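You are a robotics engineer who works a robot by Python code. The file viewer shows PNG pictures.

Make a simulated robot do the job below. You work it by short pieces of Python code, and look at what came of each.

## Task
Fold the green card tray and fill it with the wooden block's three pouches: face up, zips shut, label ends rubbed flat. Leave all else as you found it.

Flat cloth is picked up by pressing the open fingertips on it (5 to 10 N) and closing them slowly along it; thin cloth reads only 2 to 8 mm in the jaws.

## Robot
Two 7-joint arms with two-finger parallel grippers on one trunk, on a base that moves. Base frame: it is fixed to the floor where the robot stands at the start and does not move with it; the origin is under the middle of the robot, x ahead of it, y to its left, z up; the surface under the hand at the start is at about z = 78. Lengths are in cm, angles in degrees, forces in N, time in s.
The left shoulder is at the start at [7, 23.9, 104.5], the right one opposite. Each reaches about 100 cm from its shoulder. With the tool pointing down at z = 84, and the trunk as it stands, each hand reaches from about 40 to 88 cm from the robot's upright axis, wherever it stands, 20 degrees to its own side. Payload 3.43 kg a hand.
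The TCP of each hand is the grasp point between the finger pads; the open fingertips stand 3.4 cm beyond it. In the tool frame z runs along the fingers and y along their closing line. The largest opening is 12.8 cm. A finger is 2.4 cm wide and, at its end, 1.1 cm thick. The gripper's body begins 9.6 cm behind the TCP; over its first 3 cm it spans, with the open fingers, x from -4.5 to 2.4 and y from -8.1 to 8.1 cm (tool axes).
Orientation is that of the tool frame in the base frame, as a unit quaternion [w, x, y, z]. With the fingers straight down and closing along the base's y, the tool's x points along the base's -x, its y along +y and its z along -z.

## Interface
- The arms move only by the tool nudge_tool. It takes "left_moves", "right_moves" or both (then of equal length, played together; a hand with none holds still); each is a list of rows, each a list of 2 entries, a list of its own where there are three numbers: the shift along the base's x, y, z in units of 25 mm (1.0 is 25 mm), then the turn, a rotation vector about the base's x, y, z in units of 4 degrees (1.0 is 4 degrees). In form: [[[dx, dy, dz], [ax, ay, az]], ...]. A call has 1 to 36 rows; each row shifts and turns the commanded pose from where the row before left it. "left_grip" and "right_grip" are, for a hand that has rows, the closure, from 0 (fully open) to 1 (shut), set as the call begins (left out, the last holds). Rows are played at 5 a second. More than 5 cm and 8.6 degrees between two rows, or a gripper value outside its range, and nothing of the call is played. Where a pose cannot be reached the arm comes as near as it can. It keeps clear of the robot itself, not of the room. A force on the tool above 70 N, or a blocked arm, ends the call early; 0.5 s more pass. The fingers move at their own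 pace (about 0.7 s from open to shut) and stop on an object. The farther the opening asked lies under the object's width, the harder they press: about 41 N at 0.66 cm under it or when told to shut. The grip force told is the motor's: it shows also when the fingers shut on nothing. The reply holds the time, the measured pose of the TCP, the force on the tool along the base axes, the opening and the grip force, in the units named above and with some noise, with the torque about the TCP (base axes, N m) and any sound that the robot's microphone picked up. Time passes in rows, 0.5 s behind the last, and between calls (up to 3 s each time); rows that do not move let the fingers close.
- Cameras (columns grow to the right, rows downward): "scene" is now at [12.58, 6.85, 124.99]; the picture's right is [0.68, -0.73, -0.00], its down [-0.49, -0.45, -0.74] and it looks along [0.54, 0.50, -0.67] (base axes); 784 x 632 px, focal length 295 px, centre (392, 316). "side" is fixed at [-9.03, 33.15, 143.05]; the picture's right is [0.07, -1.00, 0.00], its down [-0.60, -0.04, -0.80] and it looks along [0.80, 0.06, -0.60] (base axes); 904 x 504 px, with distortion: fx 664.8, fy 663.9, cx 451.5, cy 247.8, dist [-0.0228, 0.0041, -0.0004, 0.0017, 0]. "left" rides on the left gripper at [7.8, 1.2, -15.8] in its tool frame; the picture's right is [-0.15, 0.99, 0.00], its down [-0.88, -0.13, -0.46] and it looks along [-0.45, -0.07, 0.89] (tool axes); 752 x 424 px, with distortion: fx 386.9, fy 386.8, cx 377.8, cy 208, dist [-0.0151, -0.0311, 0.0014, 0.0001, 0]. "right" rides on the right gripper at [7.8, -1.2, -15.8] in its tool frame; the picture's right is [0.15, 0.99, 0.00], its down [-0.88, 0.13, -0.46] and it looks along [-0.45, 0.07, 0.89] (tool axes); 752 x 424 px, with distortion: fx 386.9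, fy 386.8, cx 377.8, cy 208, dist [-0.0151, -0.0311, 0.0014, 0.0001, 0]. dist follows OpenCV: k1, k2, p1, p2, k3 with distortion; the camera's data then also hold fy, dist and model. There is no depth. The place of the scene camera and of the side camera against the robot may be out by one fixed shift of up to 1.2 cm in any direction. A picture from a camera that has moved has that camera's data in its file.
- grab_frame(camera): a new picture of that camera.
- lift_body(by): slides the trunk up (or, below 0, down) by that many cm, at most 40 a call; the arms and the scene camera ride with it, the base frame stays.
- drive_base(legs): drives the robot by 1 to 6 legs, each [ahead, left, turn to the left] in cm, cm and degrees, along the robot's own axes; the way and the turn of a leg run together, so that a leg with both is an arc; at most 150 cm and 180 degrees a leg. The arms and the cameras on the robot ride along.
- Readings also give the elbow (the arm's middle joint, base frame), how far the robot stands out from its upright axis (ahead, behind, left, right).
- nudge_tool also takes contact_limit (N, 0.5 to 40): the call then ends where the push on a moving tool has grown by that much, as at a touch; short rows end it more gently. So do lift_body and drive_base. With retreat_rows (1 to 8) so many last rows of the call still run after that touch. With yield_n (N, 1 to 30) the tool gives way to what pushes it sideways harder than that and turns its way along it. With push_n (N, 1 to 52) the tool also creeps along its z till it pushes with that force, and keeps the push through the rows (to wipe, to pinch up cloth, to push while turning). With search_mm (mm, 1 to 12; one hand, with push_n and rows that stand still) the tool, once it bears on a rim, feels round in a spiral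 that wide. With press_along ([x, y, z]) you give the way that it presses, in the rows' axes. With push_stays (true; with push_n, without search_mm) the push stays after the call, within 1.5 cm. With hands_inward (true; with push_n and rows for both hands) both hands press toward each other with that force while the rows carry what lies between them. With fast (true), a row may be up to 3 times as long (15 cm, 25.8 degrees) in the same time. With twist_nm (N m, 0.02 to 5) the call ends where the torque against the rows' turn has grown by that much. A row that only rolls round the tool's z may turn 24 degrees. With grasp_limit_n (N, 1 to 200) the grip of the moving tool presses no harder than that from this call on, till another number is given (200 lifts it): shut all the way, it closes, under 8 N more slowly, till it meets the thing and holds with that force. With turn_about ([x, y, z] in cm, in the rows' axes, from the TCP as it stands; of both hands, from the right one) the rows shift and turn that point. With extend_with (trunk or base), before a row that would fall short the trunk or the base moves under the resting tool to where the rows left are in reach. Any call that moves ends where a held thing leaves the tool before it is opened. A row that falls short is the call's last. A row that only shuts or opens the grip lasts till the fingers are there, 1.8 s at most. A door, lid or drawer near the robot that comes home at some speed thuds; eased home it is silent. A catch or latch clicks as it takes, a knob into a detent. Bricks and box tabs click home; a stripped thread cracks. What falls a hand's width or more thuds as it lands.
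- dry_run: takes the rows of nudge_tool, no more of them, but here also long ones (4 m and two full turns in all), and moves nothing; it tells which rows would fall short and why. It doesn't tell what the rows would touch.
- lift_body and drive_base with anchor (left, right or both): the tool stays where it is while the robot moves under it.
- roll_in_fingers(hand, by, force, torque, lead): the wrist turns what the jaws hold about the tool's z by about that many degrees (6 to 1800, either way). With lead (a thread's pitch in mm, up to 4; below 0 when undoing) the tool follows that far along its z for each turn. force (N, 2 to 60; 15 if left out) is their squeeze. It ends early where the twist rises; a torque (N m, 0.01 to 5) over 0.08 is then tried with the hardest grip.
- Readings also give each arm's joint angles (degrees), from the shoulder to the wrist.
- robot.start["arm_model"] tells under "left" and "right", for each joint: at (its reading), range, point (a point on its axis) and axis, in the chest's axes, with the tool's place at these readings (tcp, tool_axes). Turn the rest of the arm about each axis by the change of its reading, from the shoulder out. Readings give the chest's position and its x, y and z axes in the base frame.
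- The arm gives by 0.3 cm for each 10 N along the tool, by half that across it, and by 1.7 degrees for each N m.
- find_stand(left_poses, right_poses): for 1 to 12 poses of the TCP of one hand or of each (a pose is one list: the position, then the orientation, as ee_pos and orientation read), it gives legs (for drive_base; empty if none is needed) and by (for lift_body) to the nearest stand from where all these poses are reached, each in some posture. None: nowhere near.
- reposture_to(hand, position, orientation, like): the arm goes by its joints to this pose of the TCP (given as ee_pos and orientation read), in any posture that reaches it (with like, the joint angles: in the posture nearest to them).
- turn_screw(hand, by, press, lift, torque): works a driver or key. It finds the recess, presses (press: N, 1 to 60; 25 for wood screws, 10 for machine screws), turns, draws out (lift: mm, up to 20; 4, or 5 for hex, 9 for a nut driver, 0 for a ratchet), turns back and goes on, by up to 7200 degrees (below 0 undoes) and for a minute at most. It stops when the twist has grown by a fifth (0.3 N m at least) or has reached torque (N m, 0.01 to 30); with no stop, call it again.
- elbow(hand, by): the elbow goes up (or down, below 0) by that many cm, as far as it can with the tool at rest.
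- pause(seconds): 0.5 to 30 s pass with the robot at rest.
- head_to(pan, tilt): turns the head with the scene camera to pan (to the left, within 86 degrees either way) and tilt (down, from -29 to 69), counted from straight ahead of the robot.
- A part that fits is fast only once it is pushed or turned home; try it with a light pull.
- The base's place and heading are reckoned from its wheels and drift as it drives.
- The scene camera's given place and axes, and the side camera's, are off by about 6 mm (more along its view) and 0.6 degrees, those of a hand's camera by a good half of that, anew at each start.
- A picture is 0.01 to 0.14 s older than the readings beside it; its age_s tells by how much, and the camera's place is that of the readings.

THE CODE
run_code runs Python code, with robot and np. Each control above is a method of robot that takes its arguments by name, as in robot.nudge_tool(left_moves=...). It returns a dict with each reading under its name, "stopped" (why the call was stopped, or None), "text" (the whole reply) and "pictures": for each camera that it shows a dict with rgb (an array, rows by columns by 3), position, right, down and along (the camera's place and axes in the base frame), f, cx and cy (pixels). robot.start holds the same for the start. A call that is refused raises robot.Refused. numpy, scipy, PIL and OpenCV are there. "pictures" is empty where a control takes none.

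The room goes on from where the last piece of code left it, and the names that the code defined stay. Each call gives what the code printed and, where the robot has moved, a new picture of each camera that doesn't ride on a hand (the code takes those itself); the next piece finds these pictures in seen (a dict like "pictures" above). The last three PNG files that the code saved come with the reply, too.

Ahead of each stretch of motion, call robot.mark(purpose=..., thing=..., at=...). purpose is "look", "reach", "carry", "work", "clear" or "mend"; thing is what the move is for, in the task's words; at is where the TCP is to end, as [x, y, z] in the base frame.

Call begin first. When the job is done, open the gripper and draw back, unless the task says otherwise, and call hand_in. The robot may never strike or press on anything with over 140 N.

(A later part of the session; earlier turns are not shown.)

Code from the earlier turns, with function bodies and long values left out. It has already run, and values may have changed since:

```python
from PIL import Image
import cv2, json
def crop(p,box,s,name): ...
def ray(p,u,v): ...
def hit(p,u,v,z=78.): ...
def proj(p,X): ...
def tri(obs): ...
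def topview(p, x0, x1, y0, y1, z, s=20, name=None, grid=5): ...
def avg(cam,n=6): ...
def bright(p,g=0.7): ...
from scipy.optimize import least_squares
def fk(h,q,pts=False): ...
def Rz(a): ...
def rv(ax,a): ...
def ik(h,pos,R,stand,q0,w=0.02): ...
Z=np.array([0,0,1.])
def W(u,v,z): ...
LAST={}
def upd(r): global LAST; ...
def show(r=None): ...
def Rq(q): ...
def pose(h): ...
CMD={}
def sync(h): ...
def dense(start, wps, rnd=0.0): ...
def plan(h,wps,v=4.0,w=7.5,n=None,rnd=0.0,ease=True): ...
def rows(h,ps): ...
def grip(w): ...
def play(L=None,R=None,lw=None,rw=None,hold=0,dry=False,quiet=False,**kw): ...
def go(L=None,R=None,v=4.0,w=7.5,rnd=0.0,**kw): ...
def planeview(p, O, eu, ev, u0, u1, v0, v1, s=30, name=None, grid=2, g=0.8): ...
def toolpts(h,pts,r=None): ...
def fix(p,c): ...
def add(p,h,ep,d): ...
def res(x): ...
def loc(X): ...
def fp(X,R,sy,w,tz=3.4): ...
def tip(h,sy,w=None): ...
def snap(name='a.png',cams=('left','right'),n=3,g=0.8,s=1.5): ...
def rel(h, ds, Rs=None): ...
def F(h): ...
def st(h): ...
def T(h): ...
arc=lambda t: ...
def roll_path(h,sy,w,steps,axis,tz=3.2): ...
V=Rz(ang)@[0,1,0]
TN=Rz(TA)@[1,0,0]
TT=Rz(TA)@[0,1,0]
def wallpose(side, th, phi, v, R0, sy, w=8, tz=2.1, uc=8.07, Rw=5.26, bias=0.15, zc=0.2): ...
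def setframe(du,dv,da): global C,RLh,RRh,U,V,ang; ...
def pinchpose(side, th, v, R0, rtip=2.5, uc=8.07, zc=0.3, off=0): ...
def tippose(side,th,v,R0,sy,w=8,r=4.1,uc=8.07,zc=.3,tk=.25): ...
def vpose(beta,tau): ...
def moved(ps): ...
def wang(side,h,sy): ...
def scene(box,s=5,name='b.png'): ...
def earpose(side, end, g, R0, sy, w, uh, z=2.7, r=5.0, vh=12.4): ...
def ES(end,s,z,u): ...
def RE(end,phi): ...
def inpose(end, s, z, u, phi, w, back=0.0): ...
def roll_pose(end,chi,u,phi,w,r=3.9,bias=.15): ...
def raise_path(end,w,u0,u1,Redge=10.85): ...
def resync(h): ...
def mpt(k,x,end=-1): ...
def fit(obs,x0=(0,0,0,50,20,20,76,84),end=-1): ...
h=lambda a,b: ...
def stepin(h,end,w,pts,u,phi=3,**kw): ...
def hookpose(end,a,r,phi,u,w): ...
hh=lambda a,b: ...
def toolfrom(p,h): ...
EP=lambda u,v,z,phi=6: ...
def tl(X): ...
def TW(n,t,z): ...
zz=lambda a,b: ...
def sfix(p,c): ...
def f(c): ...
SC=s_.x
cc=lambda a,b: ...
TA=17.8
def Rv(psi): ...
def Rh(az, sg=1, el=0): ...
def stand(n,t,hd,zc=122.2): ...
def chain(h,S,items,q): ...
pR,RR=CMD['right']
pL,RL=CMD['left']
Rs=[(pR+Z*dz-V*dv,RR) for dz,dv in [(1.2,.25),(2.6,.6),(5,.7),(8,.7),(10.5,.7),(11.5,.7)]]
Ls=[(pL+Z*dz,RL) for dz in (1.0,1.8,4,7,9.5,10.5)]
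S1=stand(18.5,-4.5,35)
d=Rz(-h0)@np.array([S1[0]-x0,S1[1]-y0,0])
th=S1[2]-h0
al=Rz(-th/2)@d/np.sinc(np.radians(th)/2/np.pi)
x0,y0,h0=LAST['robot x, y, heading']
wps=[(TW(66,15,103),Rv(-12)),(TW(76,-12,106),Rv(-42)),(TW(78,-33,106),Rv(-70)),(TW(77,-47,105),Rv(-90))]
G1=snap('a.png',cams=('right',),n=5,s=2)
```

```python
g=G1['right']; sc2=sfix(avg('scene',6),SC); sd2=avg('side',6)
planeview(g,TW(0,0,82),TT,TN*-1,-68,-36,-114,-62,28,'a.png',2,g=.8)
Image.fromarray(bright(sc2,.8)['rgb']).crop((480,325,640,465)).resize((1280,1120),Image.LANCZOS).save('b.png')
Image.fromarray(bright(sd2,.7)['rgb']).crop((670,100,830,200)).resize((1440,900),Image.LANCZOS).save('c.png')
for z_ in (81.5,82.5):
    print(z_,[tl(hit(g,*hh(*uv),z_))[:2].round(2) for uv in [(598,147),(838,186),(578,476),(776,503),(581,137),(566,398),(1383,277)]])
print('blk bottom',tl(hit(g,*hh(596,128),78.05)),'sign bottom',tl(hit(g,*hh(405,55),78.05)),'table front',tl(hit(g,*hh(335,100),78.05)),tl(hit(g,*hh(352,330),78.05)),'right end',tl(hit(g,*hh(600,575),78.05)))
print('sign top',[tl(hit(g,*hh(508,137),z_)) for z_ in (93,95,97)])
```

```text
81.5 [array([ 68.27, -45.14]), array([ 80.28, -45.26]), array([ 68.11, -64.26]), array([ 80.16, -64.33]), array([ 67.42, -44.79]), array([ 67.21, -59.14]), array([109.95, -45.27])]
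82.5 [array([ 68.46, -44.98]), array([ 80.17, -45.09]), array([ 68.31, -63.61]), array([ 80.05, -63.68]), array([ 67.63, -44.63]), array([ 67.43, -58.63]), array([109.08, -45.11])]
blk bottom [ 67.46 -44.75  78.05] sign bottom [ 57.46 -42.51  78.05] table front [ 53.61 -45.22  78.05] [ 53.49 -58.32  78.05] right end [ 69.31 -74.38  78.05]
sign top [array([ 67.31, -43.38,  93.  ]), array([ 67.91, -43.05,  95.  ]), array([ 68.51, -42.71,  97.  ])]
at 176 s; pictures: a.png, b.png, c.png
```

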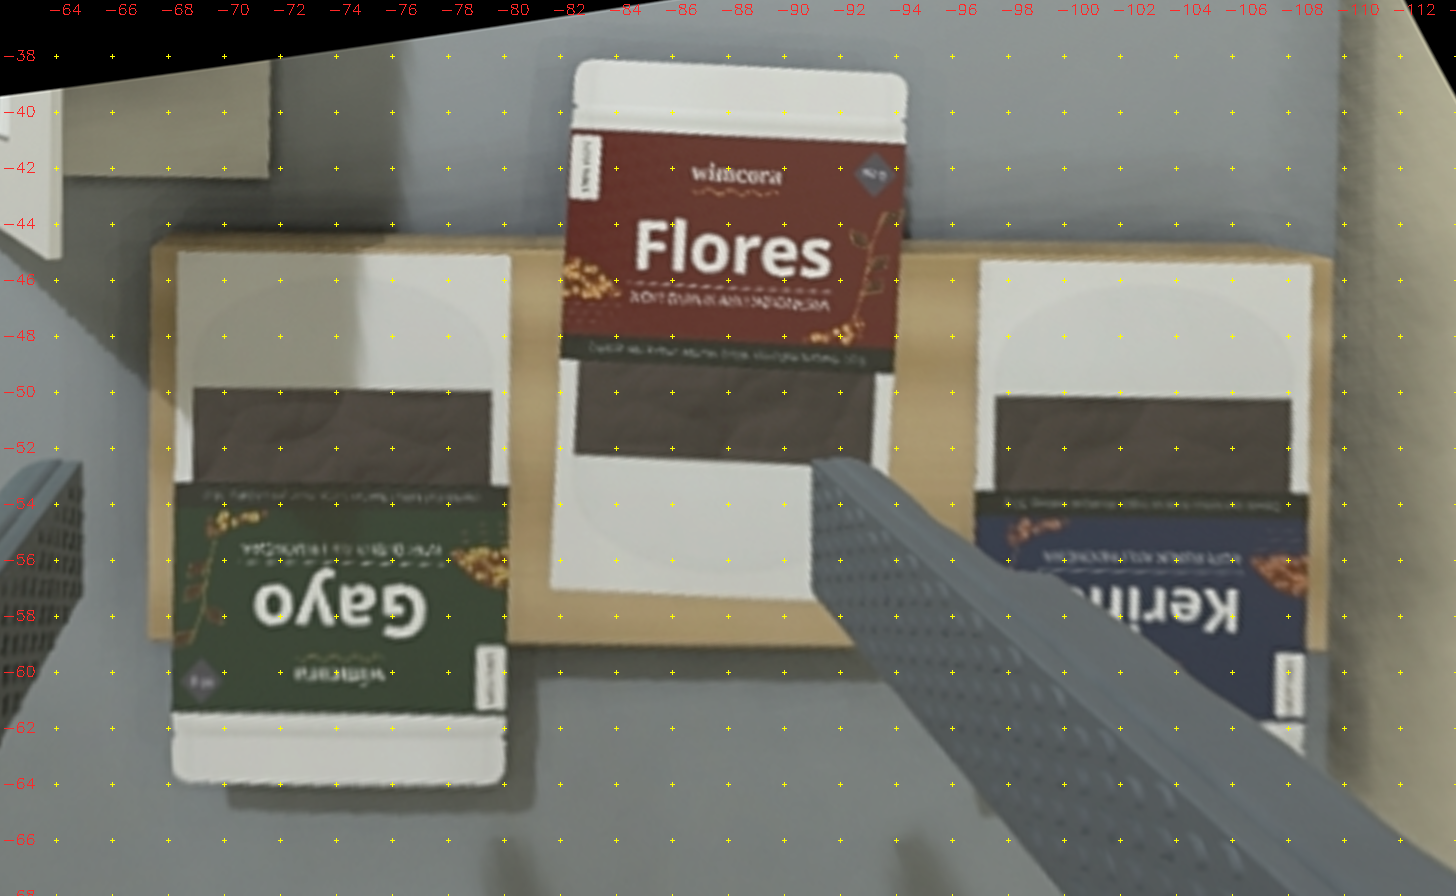

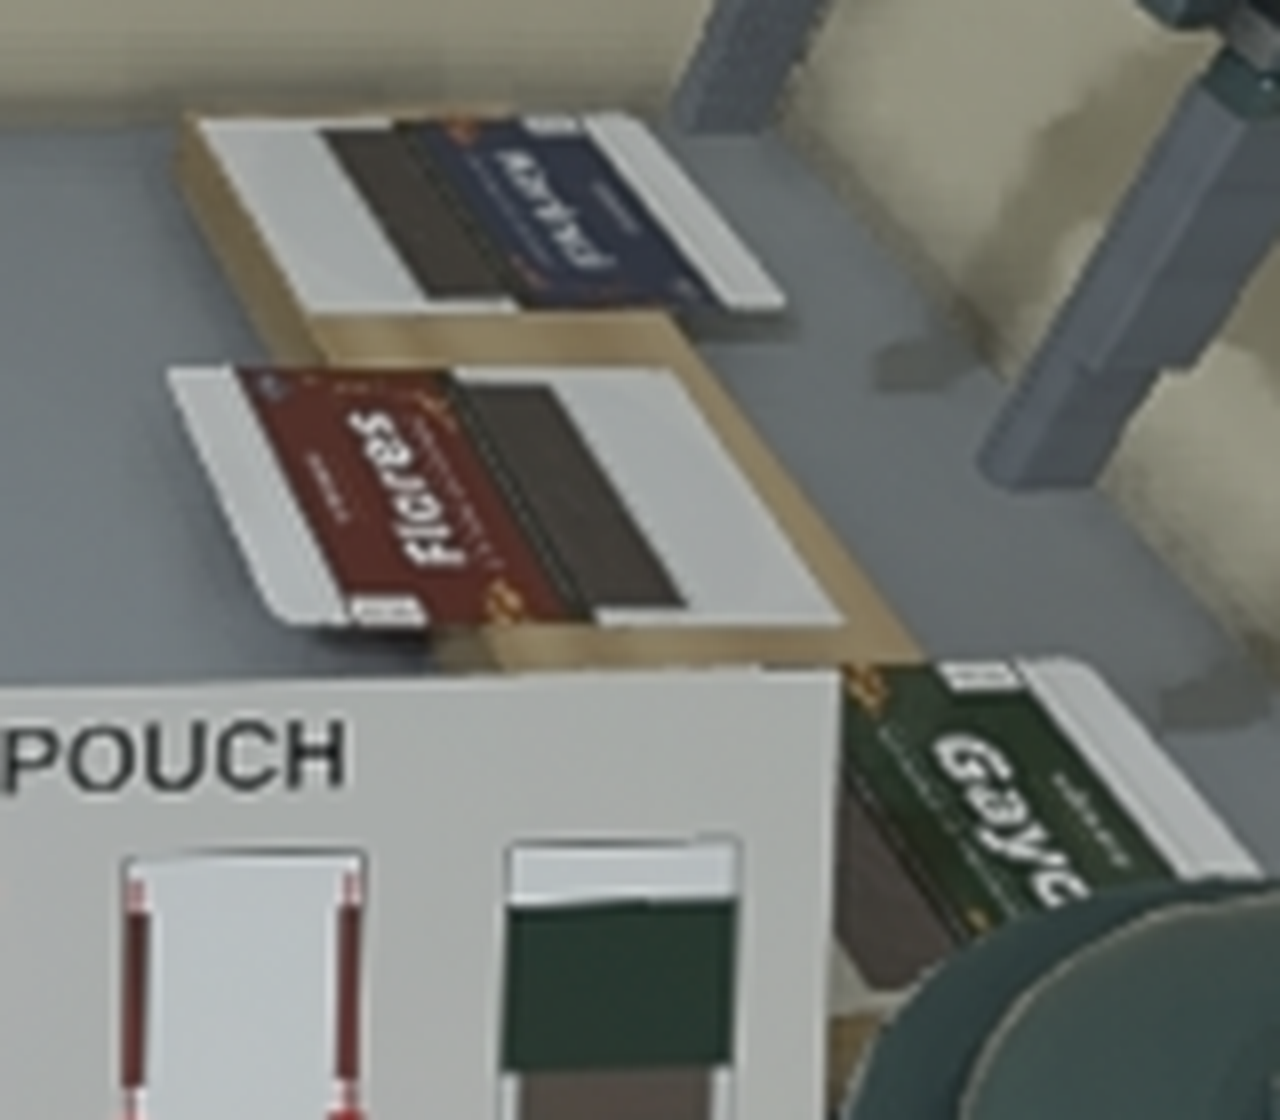

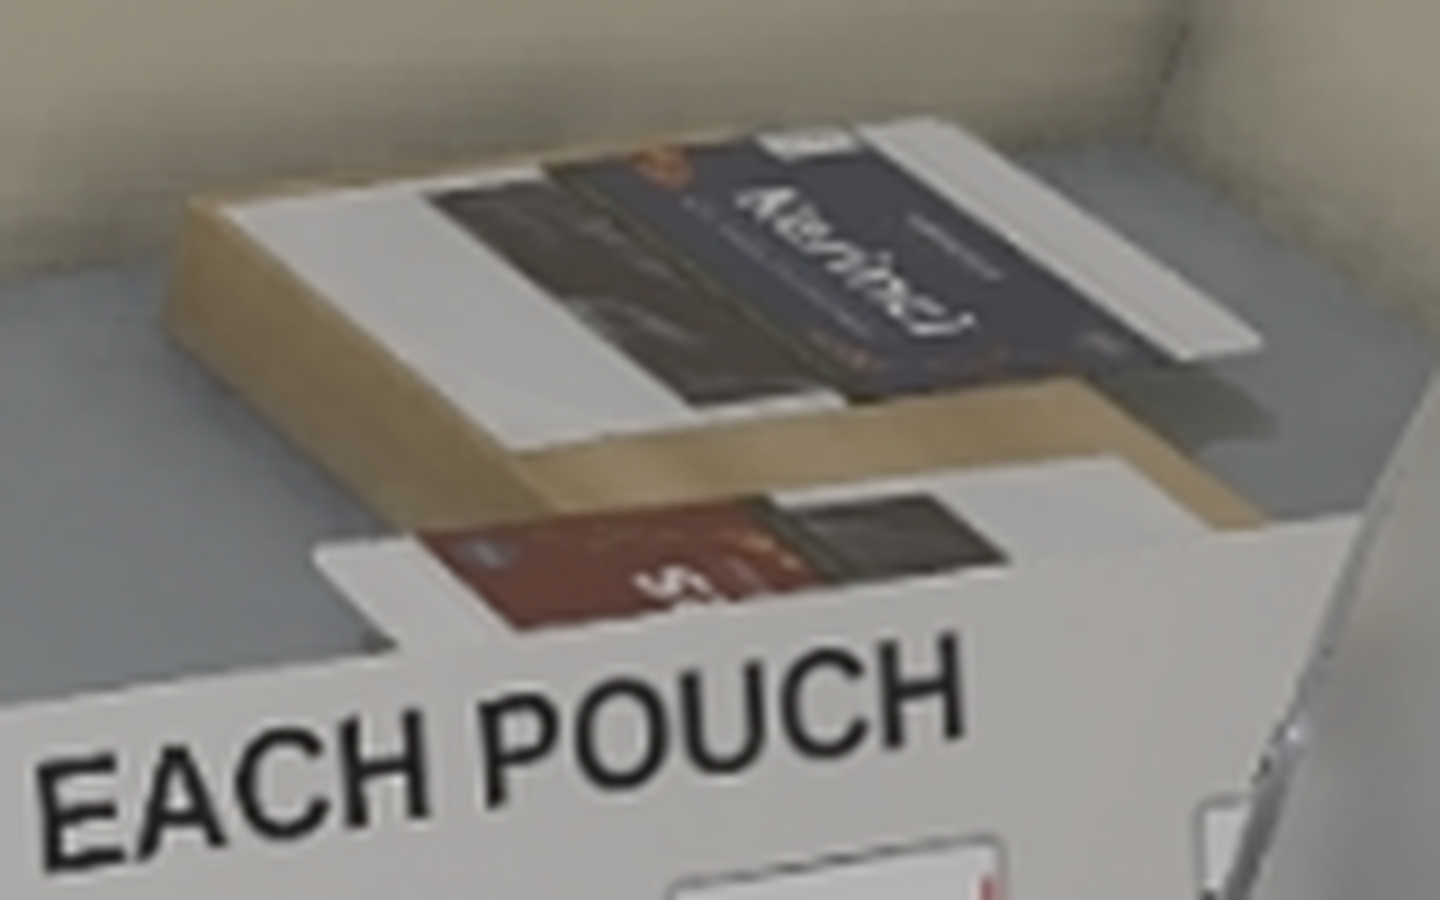

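```python
def pfit(p,c0,psi0,z,sides='LRB',rng=(0.6,7.5),name=None,free_w=True,win=.6):
    # fit pouch pose (foot centre c, heading psi in table axes) from brightness edges of its white foot part
    im=p['rgb'].astype(np.float32).min(axis=2)
    def fr(c,psi): e=np.array([np.cos(np.radians(psi)),np.sin(np.radians(psi))]); return e,np.array([-e[1],e[0]])
    e,l=fr(c0,psi0); c0=np.array(c0,float); P=[]
    def scan(q,d):
        ss=np.arange(-win,win+.001,.02); uv=proj(p,[TW(*(q+d*s_),z) for s_ in ss])
        if uv[:,0].min()<1 or uv[:,1].min()<1 or uv[:,0].max()>im.shape[1]-2 or uv[:,1].max()>im.shape[0]-2: return None
        v=cv2.remap(im,uv[:,0].astype(np.float32)[None],uv[:,1].astype(np.float32)[None],cv2.INTER_CUBIC)[0]
        v=cv2.GaussianBlur(v[None],(0,0),2)[0]; gr=-np.gradient(v); i=np.argmax(gr)
        if gr[i]<1.0 or i<2 or i>len(ss)-3: return None
        return q+d*ss[i]
    for a in np.arange(rng[0],rng[1],.25):
        if 'L' in sides: P.append(('L',scan(c0+e*a+l*6,l)))
        if 'R' in sides: P.append(('R',scan(c0+e*a-l*6,-l)))
    if 'B' in sides:
        for b in np.arange(-5.4,5.5,.4): P.append(('B',scan(c0+l*b,-e)))
    P=[(k,q) for k,q in P if q is not None]
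    def f(x):
        e,l=fr(x[:2],x[2]); o=[{'L':(q-x[:2])@l-x[3]/2,'R':(q-x[:2])@l+x[3]/2,'B':(q-x[:2])@e}[k] for k,q in P]
        return np.r_[o,(x[:2]-c0)*.01,(x[2]-psi0)*.002,(x[3]-12)*.02]
    s=least_squares(f,[*c0,psi0,12],loss='cauchy',f_scale=.03); r=np.abs(s.fun[:-4])
    print('foot',s.x[:2].round(2),'psi %.2f width %.2f'%tuple(s.x[2:]),{k:(sum(1 for (kk,_),rr in zip(P,r) if kk==k and rr<.06),sum(1 for kk,_ in P if kk==k)) for k in 'LRB'})
    return s.x
Fl=pfit(g,(87.7,-57.4),87.5,81.6,rng=(.5,4.6)); Ga=pfit(g,(74.25,-45.2),-90.5,81.6,rng=(.5,4.6)); Ke=pfit(g,(103.2,-45.5),-90.5,81.6,rng=(.5,4.6))
def PP(x,a,b,z): # point in pouch axes: a from the foot toward the zip, b to its left
    t=np.radians(x[2]); return TW(x[0]+a*np.cos(t)-b*np.sin(t),x[1]+a*np.sin(t)+b*np.cos(t),z)
wps=[(TW(82,-48.5,103),Rv(-5)),(PP(Fl,7.5,0,96),Rv(70)),(PP(Fl,7.5,0,88),Rv(Fl[2]))]
robot.mark(purpose='reach',thing='Flores pouch',at=list(wps[-1][0]))
go(R=wps,v=3.5,w=14,rnd=1,rw=8,fast=True,quiet=True); print(LAST['stopped'],tl(pose('right')[0]),tl(LAST['right_elbow']),LAST['right_joint angles'])
G2=snap('a.png',cams=('right',),n=5,s=2)
Fl2=pfit(G2['right'],Fl[:2],Fl[2],81.6,rng=(.5,4.6))
```

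```text
foot [ 87.73 -57.49] psi 87.34 width 12.06 {'L': (17, 17), 'R': (1, 2), 'B': (23, 23)}
foot [ 74.27 -45.11] psi -90.59 width 12.02 {'L': (17, 17), 'R': (17, 17), 'B': (28, 28)}
foot [103.2  -45.44] psi -90.76 width 11.96 {'L': (17, 17), 'R': (17, 17), 'B': (28, 28)}
None [ 88.18 -49.83  88.08] [ 56.92 -57.75 123.02] [77.4, 102.1, -97.3, 88.7, 93.2, -70.3, -66.7]
foot [ 87.74 -57.84] psi 87.18 width 12.03 {'L': (17, 17), 'R': (17, 17), 'B': (25, 25)}
at 179 s; pictures: scene, side, a.png
```

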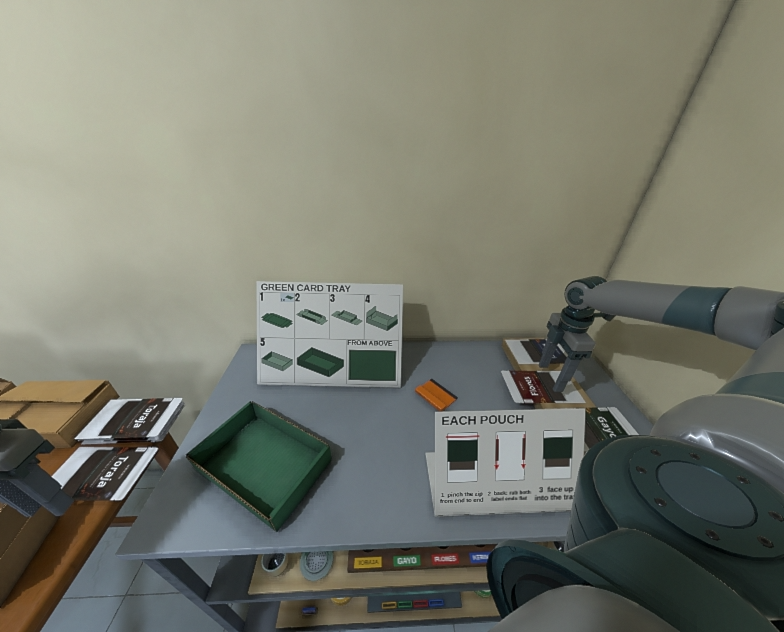

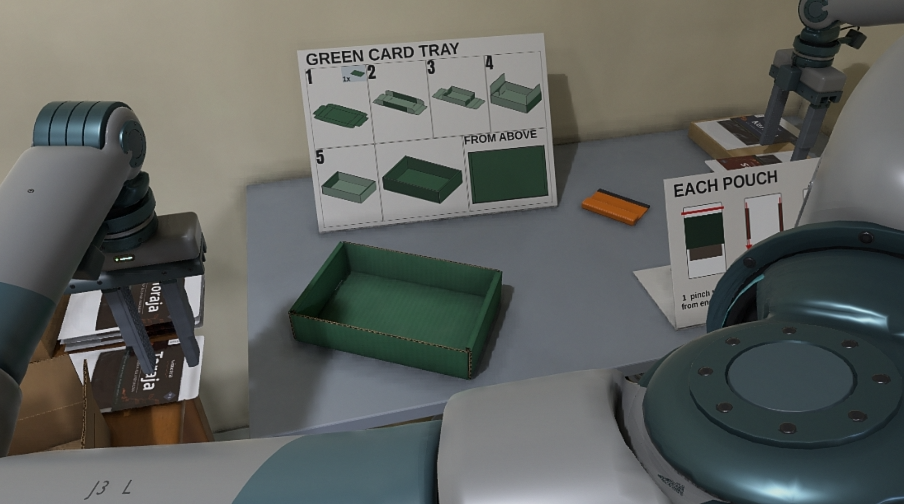

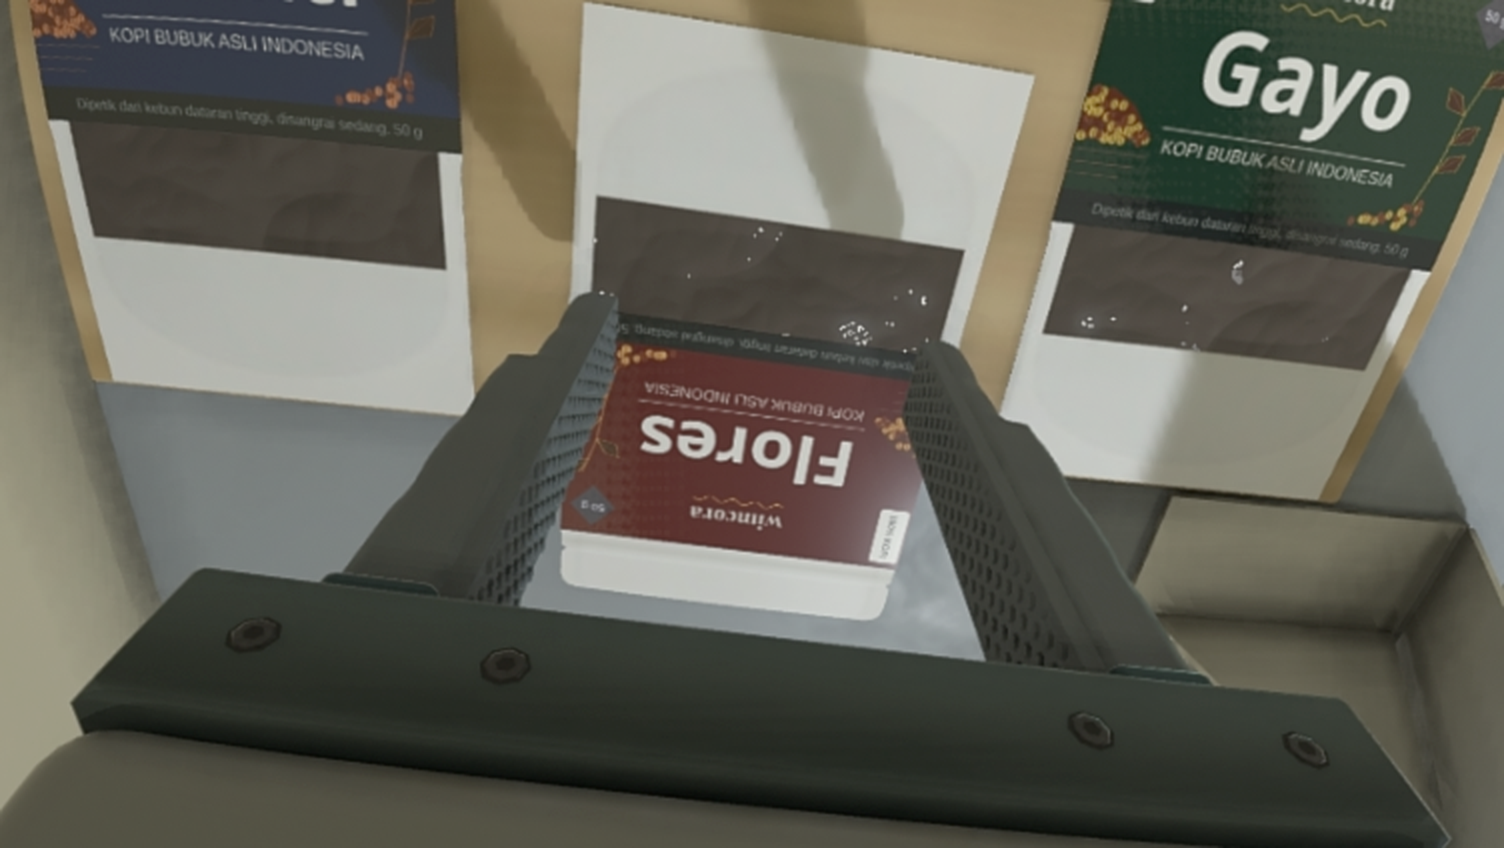

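```python
Fl=(Fl+Fl2)/2
def slide(x0,x1,a=7.5,b=0,zs=81.6,push=5):
    R0=Rv(x0[2]); p0=PP(x0,a,b,zs+3.4)
    play(R=[(p0+Z*dz,R0) for dz in (1.6,.7,.3,.1,-.1,-.3,-.5,-.7)],contact_limit=3,quiet=True)
    zt=pose('right')[0][2]-3.4; print('touch',LAST['stopped'],zt,F('right'))
    if not LAST['stopped']: return
    zc=CMD['right'][0][2]
    go(R=[(PP(x1,a,b,zc),Rv(x1[2]))],v=1.6,w=5,push_n=push,quiet=True); print('slid',LAST['stopped'],tl(pose('right')[0]),F('right'))
    p_,R_=pose('right'); CMD['right']=(p_-Z*.05*push,CMD['right'][1])
Ft=np.array([88.7,-64.4,90.0,12])
robot.mark(purpose='work',thing='Flores pouch, slid till its foot overhangs',at=list(PP(Ft,7.5,0,85)))
slide(Fl,Ft)
G3=snap('a.png',cams=('right',),n=5,s=2)
Fl3=pfit(G3['right'],Ft[:2],Ft[2],81.6,rng=(.5,4.6),win=.9)
```

```text
touch stopped in row 6 (right hand): the force on the tool changed by as much as was asked; the commanded pose now lies on the row's line, as far along as the tool got 81.75 [-1.09  0.25  1.8 ]
slid None [ 88.76 -56.83  85.03] [-1.19  0.22  6.6 ]
foot [ 88.81 -64.65] psi 90.16 width 12.00 {'L': (17, 17), 'R': (17, 17), 'B': (19, 19)}
at 184 s; pictures: scene, side, a.png
```

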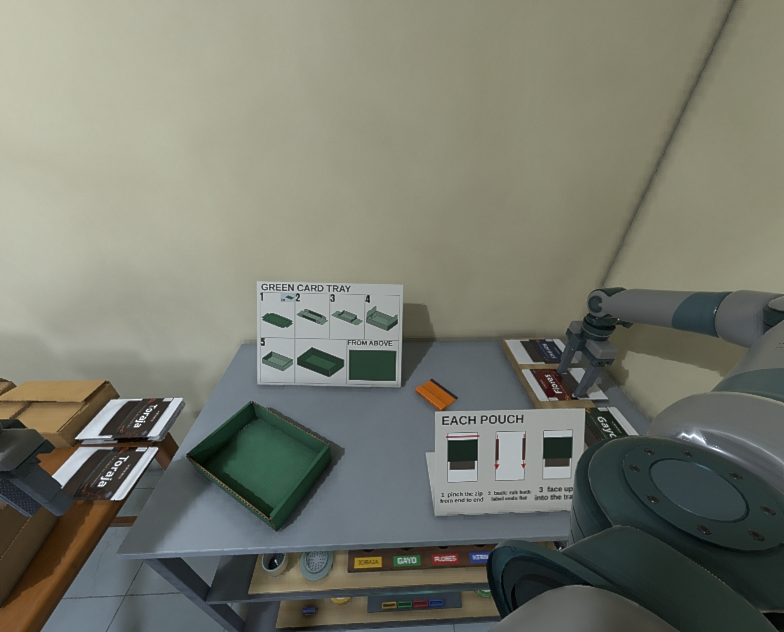

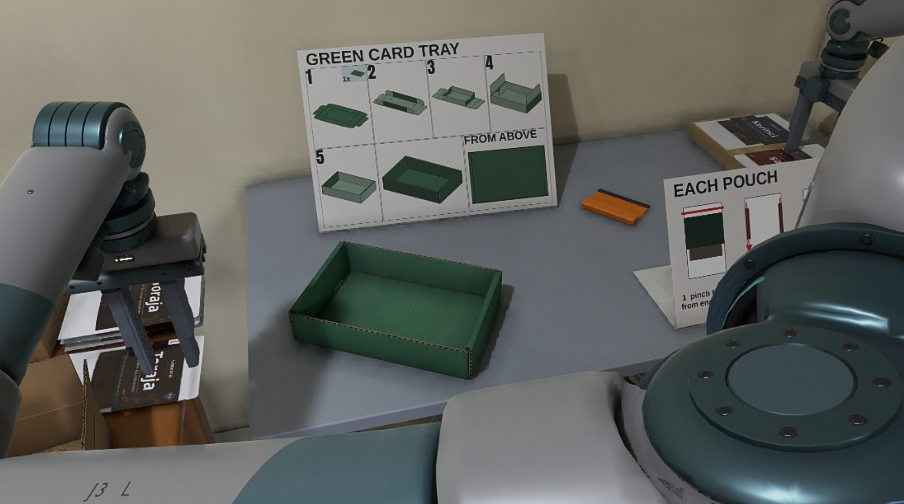

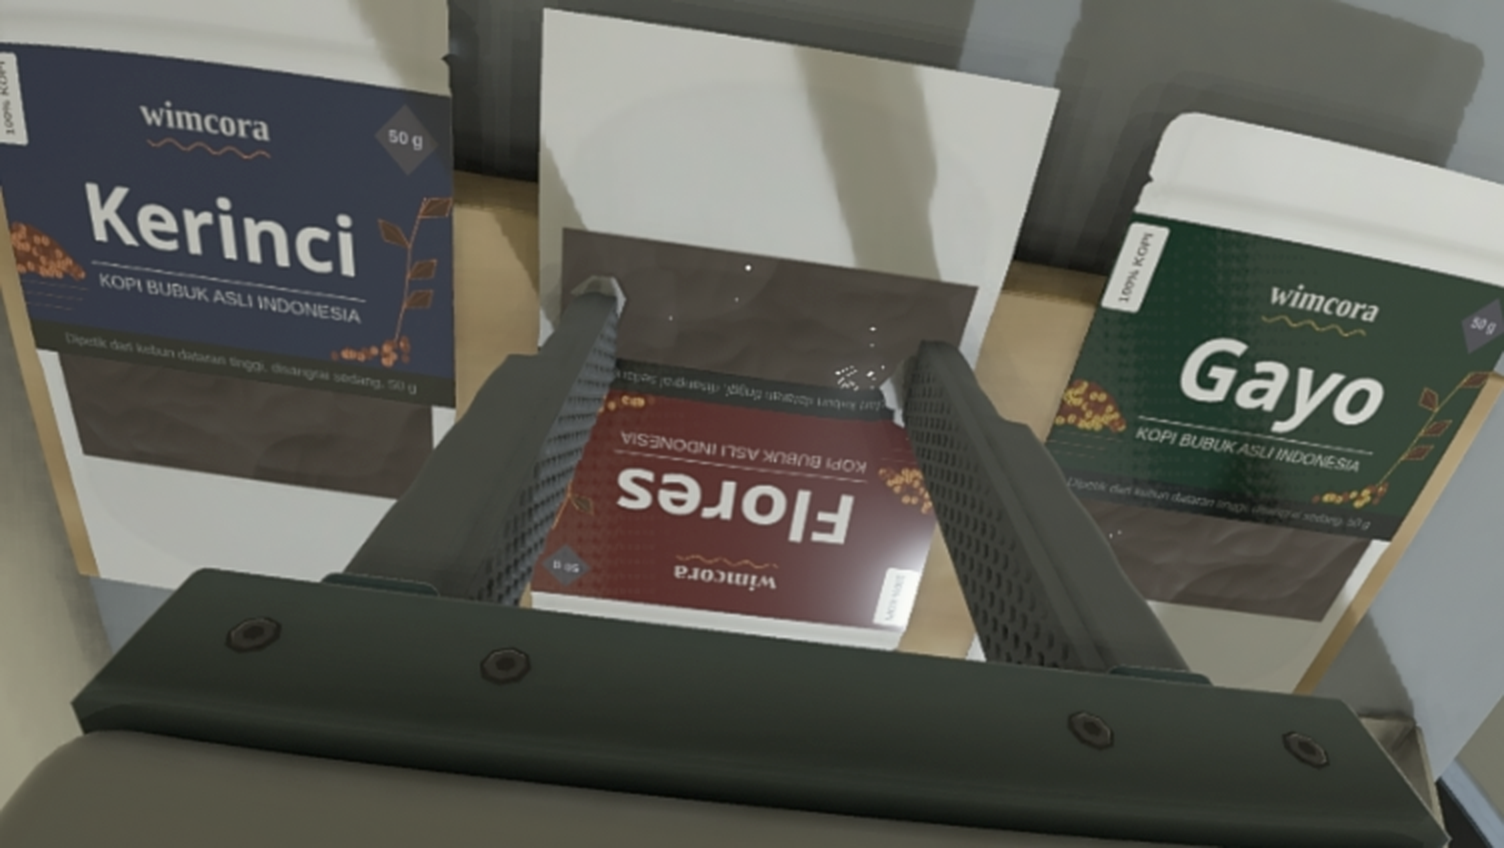

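```python
Fl=Fl3.copy(); Fl[1]+=.17
R0=Rv(Fl[2]); AH=3.4
robot.mark(purpose='reach',thing='Flores pouch',at=list(PP(Fl,AH,0,83.4)))
play(R=[(PP(Fl,7.5,0,85.6),R0),(PP(Fl,7.2,0,86.2),R0)],quiet=True)
play(R=[(PP(Fl,6,0,86.2),R0),(PP(Fl,4.3,0,86.0),R0),(PP(Fl,AH,0,85.7),R0)],rw=12.8,quiet=True)
print(tl(pose('right')[0]),F('right'),LAST['right_gripper_width'],tl(LAST['right_elbow']))
G4=snap('a.png',cams=('right',),n=5,s=2)
Fl4=pfit(G4['right'],Fl[:2],Fl[2],81.6,rng=(.3,2.0),win=.5)
```

```text
[ 88.69 -61.26  85.81] [-0.24 -0.27  0.1 ] 12.77 [ 57.64 -57.86 122.79]
foot [ 88.89 -64.74] psi 90.48 width 12.07 {'L': (7, 7), 'R': (7, 7), 'B': (27, 28)}
at 185 s; pictures: scene, side, a.png
```

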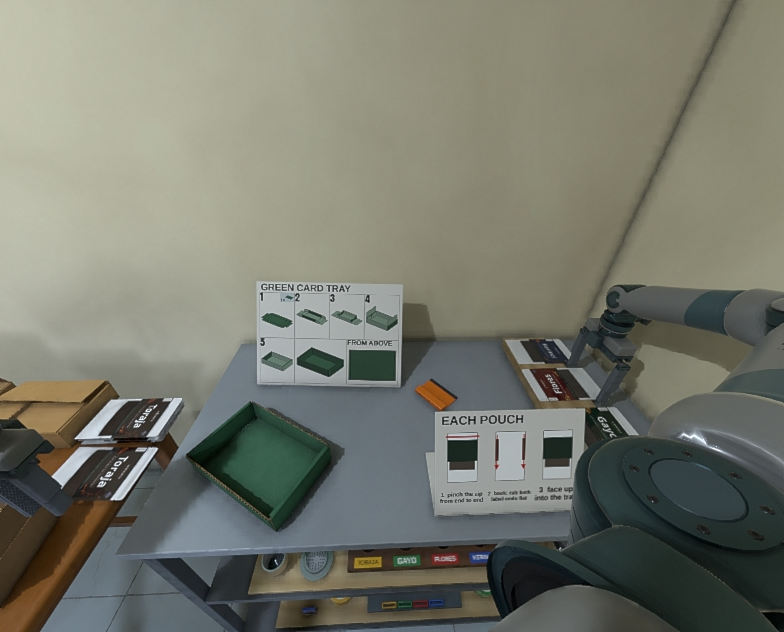

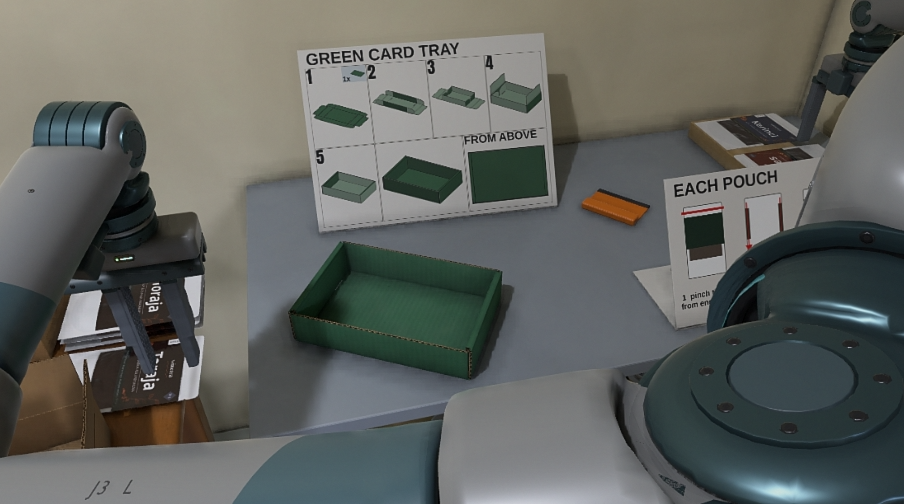

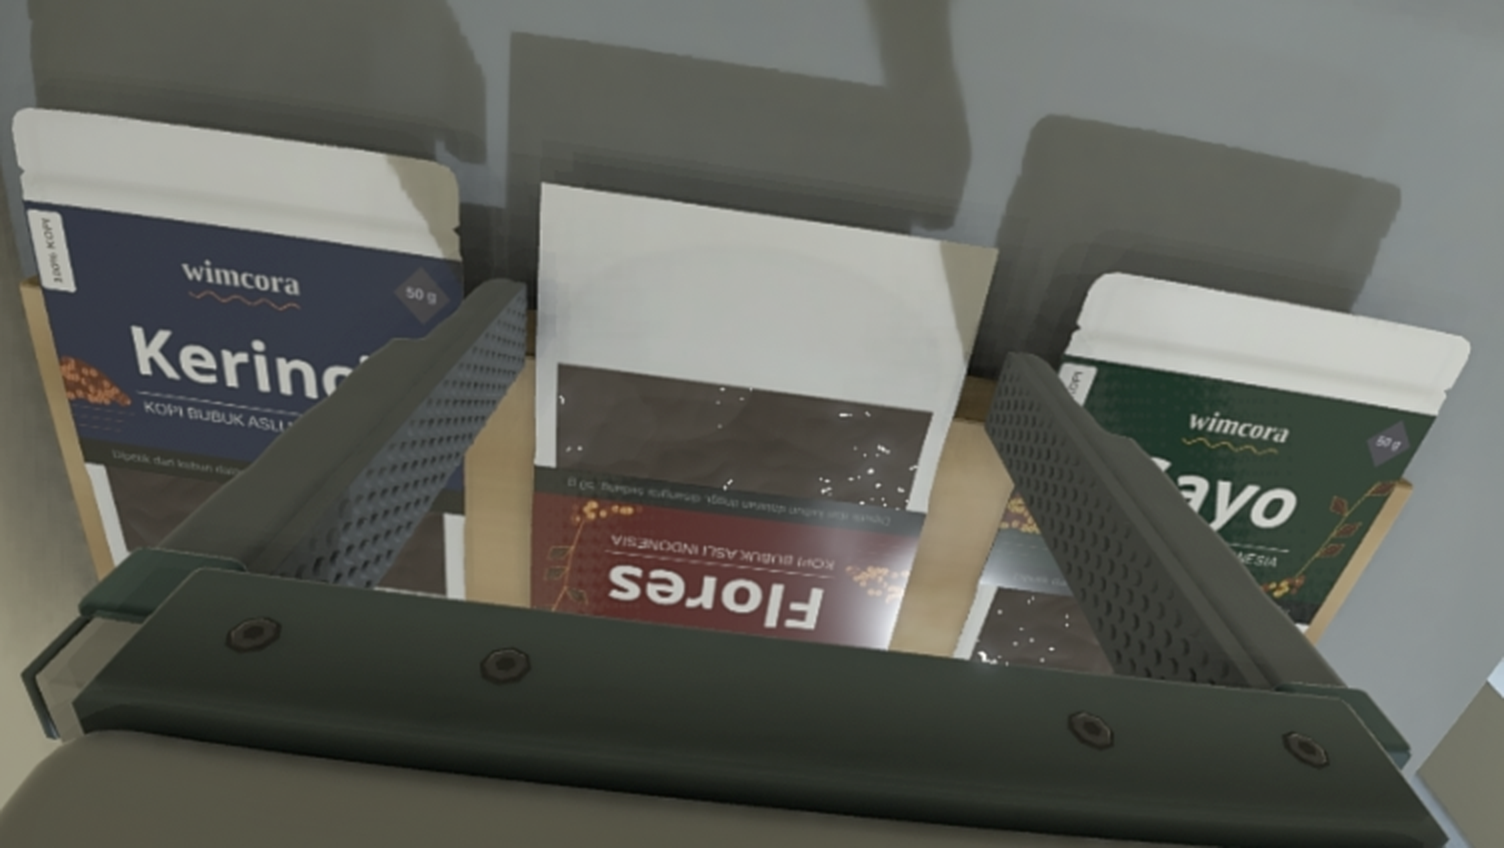

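```python
p0=CMD['right'][0]+TN*.22; R0=Rv(90.3)
play(R=[(p0,R0)]+[(p0-Z*dz,R0) for dz in (.6,1.3,1.9,2.3)],contact_limit=3,quiet=True); print(LAST['stopped'],tl(pose('right')[0]),F('right'))
G5=snap('a.png',cams=('right',),n=3,s=1.5)
if not LAST['stopped']:
    play(R=[CMD['right']],rw=0,grasp_limit_n=7,quiet=True); print(LAST['right_gripper_width'],LAST['right_grip_force'],F('right'),tl(pose('right')[0]))
G6=snap('b.png',cams=('right',),n=3,s=2)
```

```text
None [ 89.05 -61.21  83.53] [-0.07  0.7  -0.2 ]
4.21 0.1 [0.46 0.22 1.6 ] [ 89.   -61.2   83.55]
at 194 s; pictures: scene, side, a.png, b.png
```

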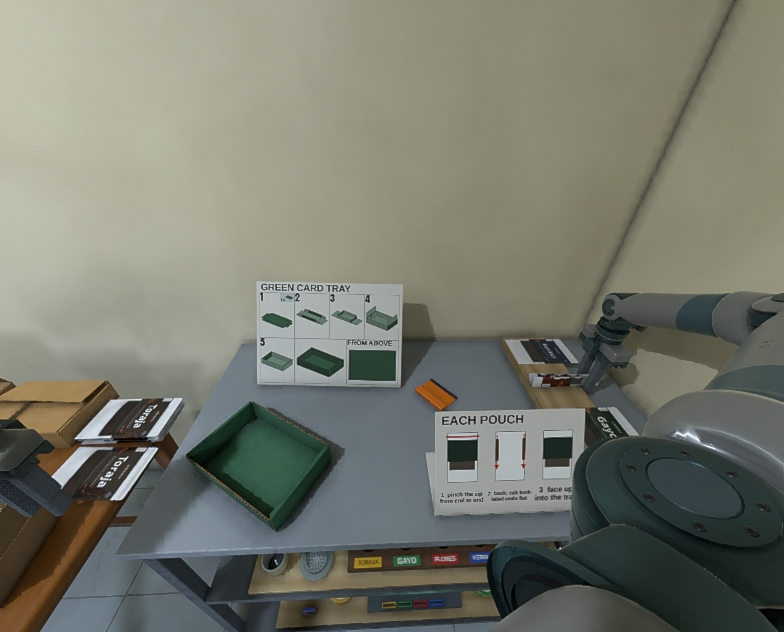

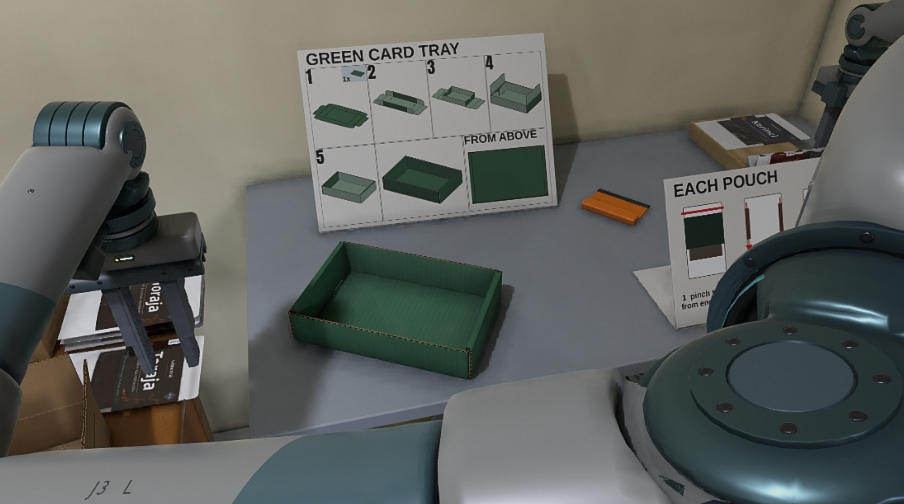

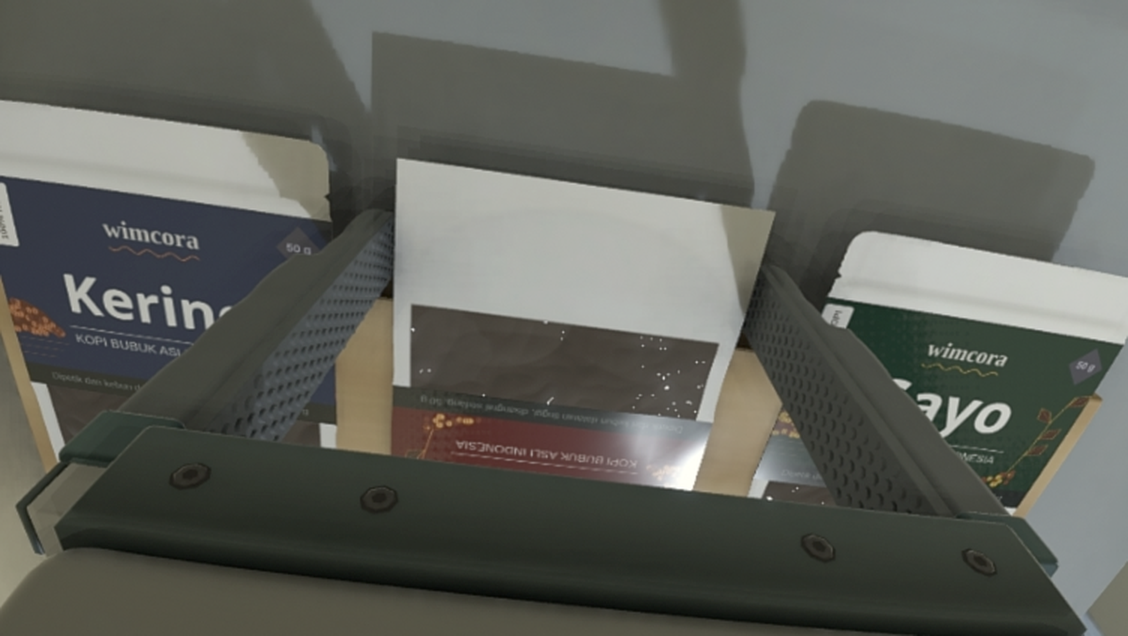

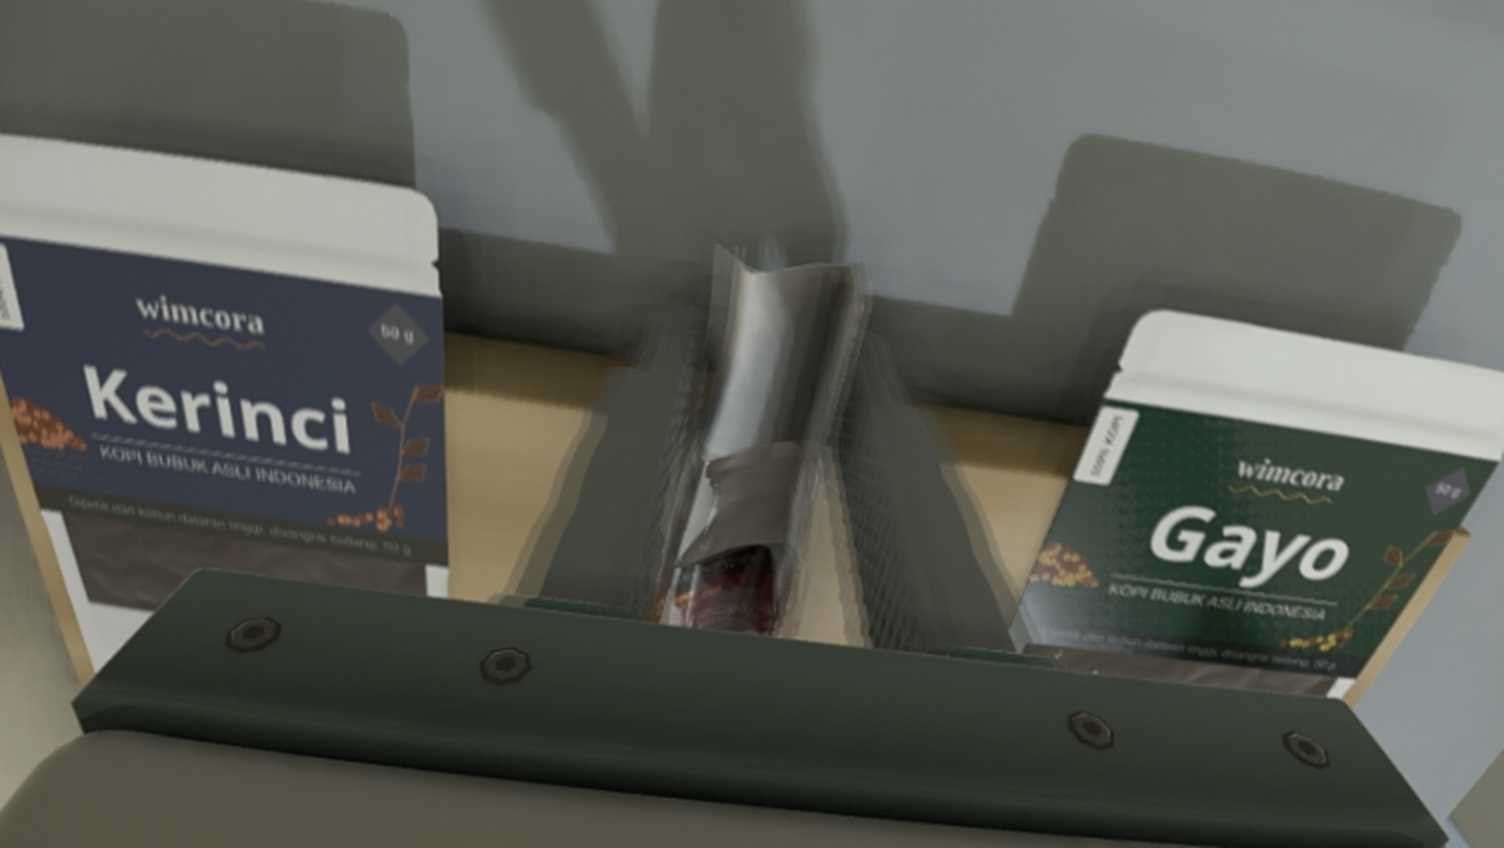

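```python
G7=snap('a.png',cams=('right',),n=1,s=2)
r=robot.grab_frame(camera='scene'); print({k:r[k] for k in r if k.startswith('right_g') or k=='clock'})
Image.fromarray(bright(r['pictures']['scene'],.8)['rgb']).crop((490,310,650,440)).resize((1280,1040),Image.LANCZOS).save('b.png')
r=robot.grab_frame(camera='side')
Image.fromarray(bright(r['pictures']['side'],.7)['rgb']).crop((680,80,850,190)).resize((1360,880),Image.LANCZOS).save('c.png')
```

```text
{}
at 199 s; pictures: a.png, b.png, c.png
```

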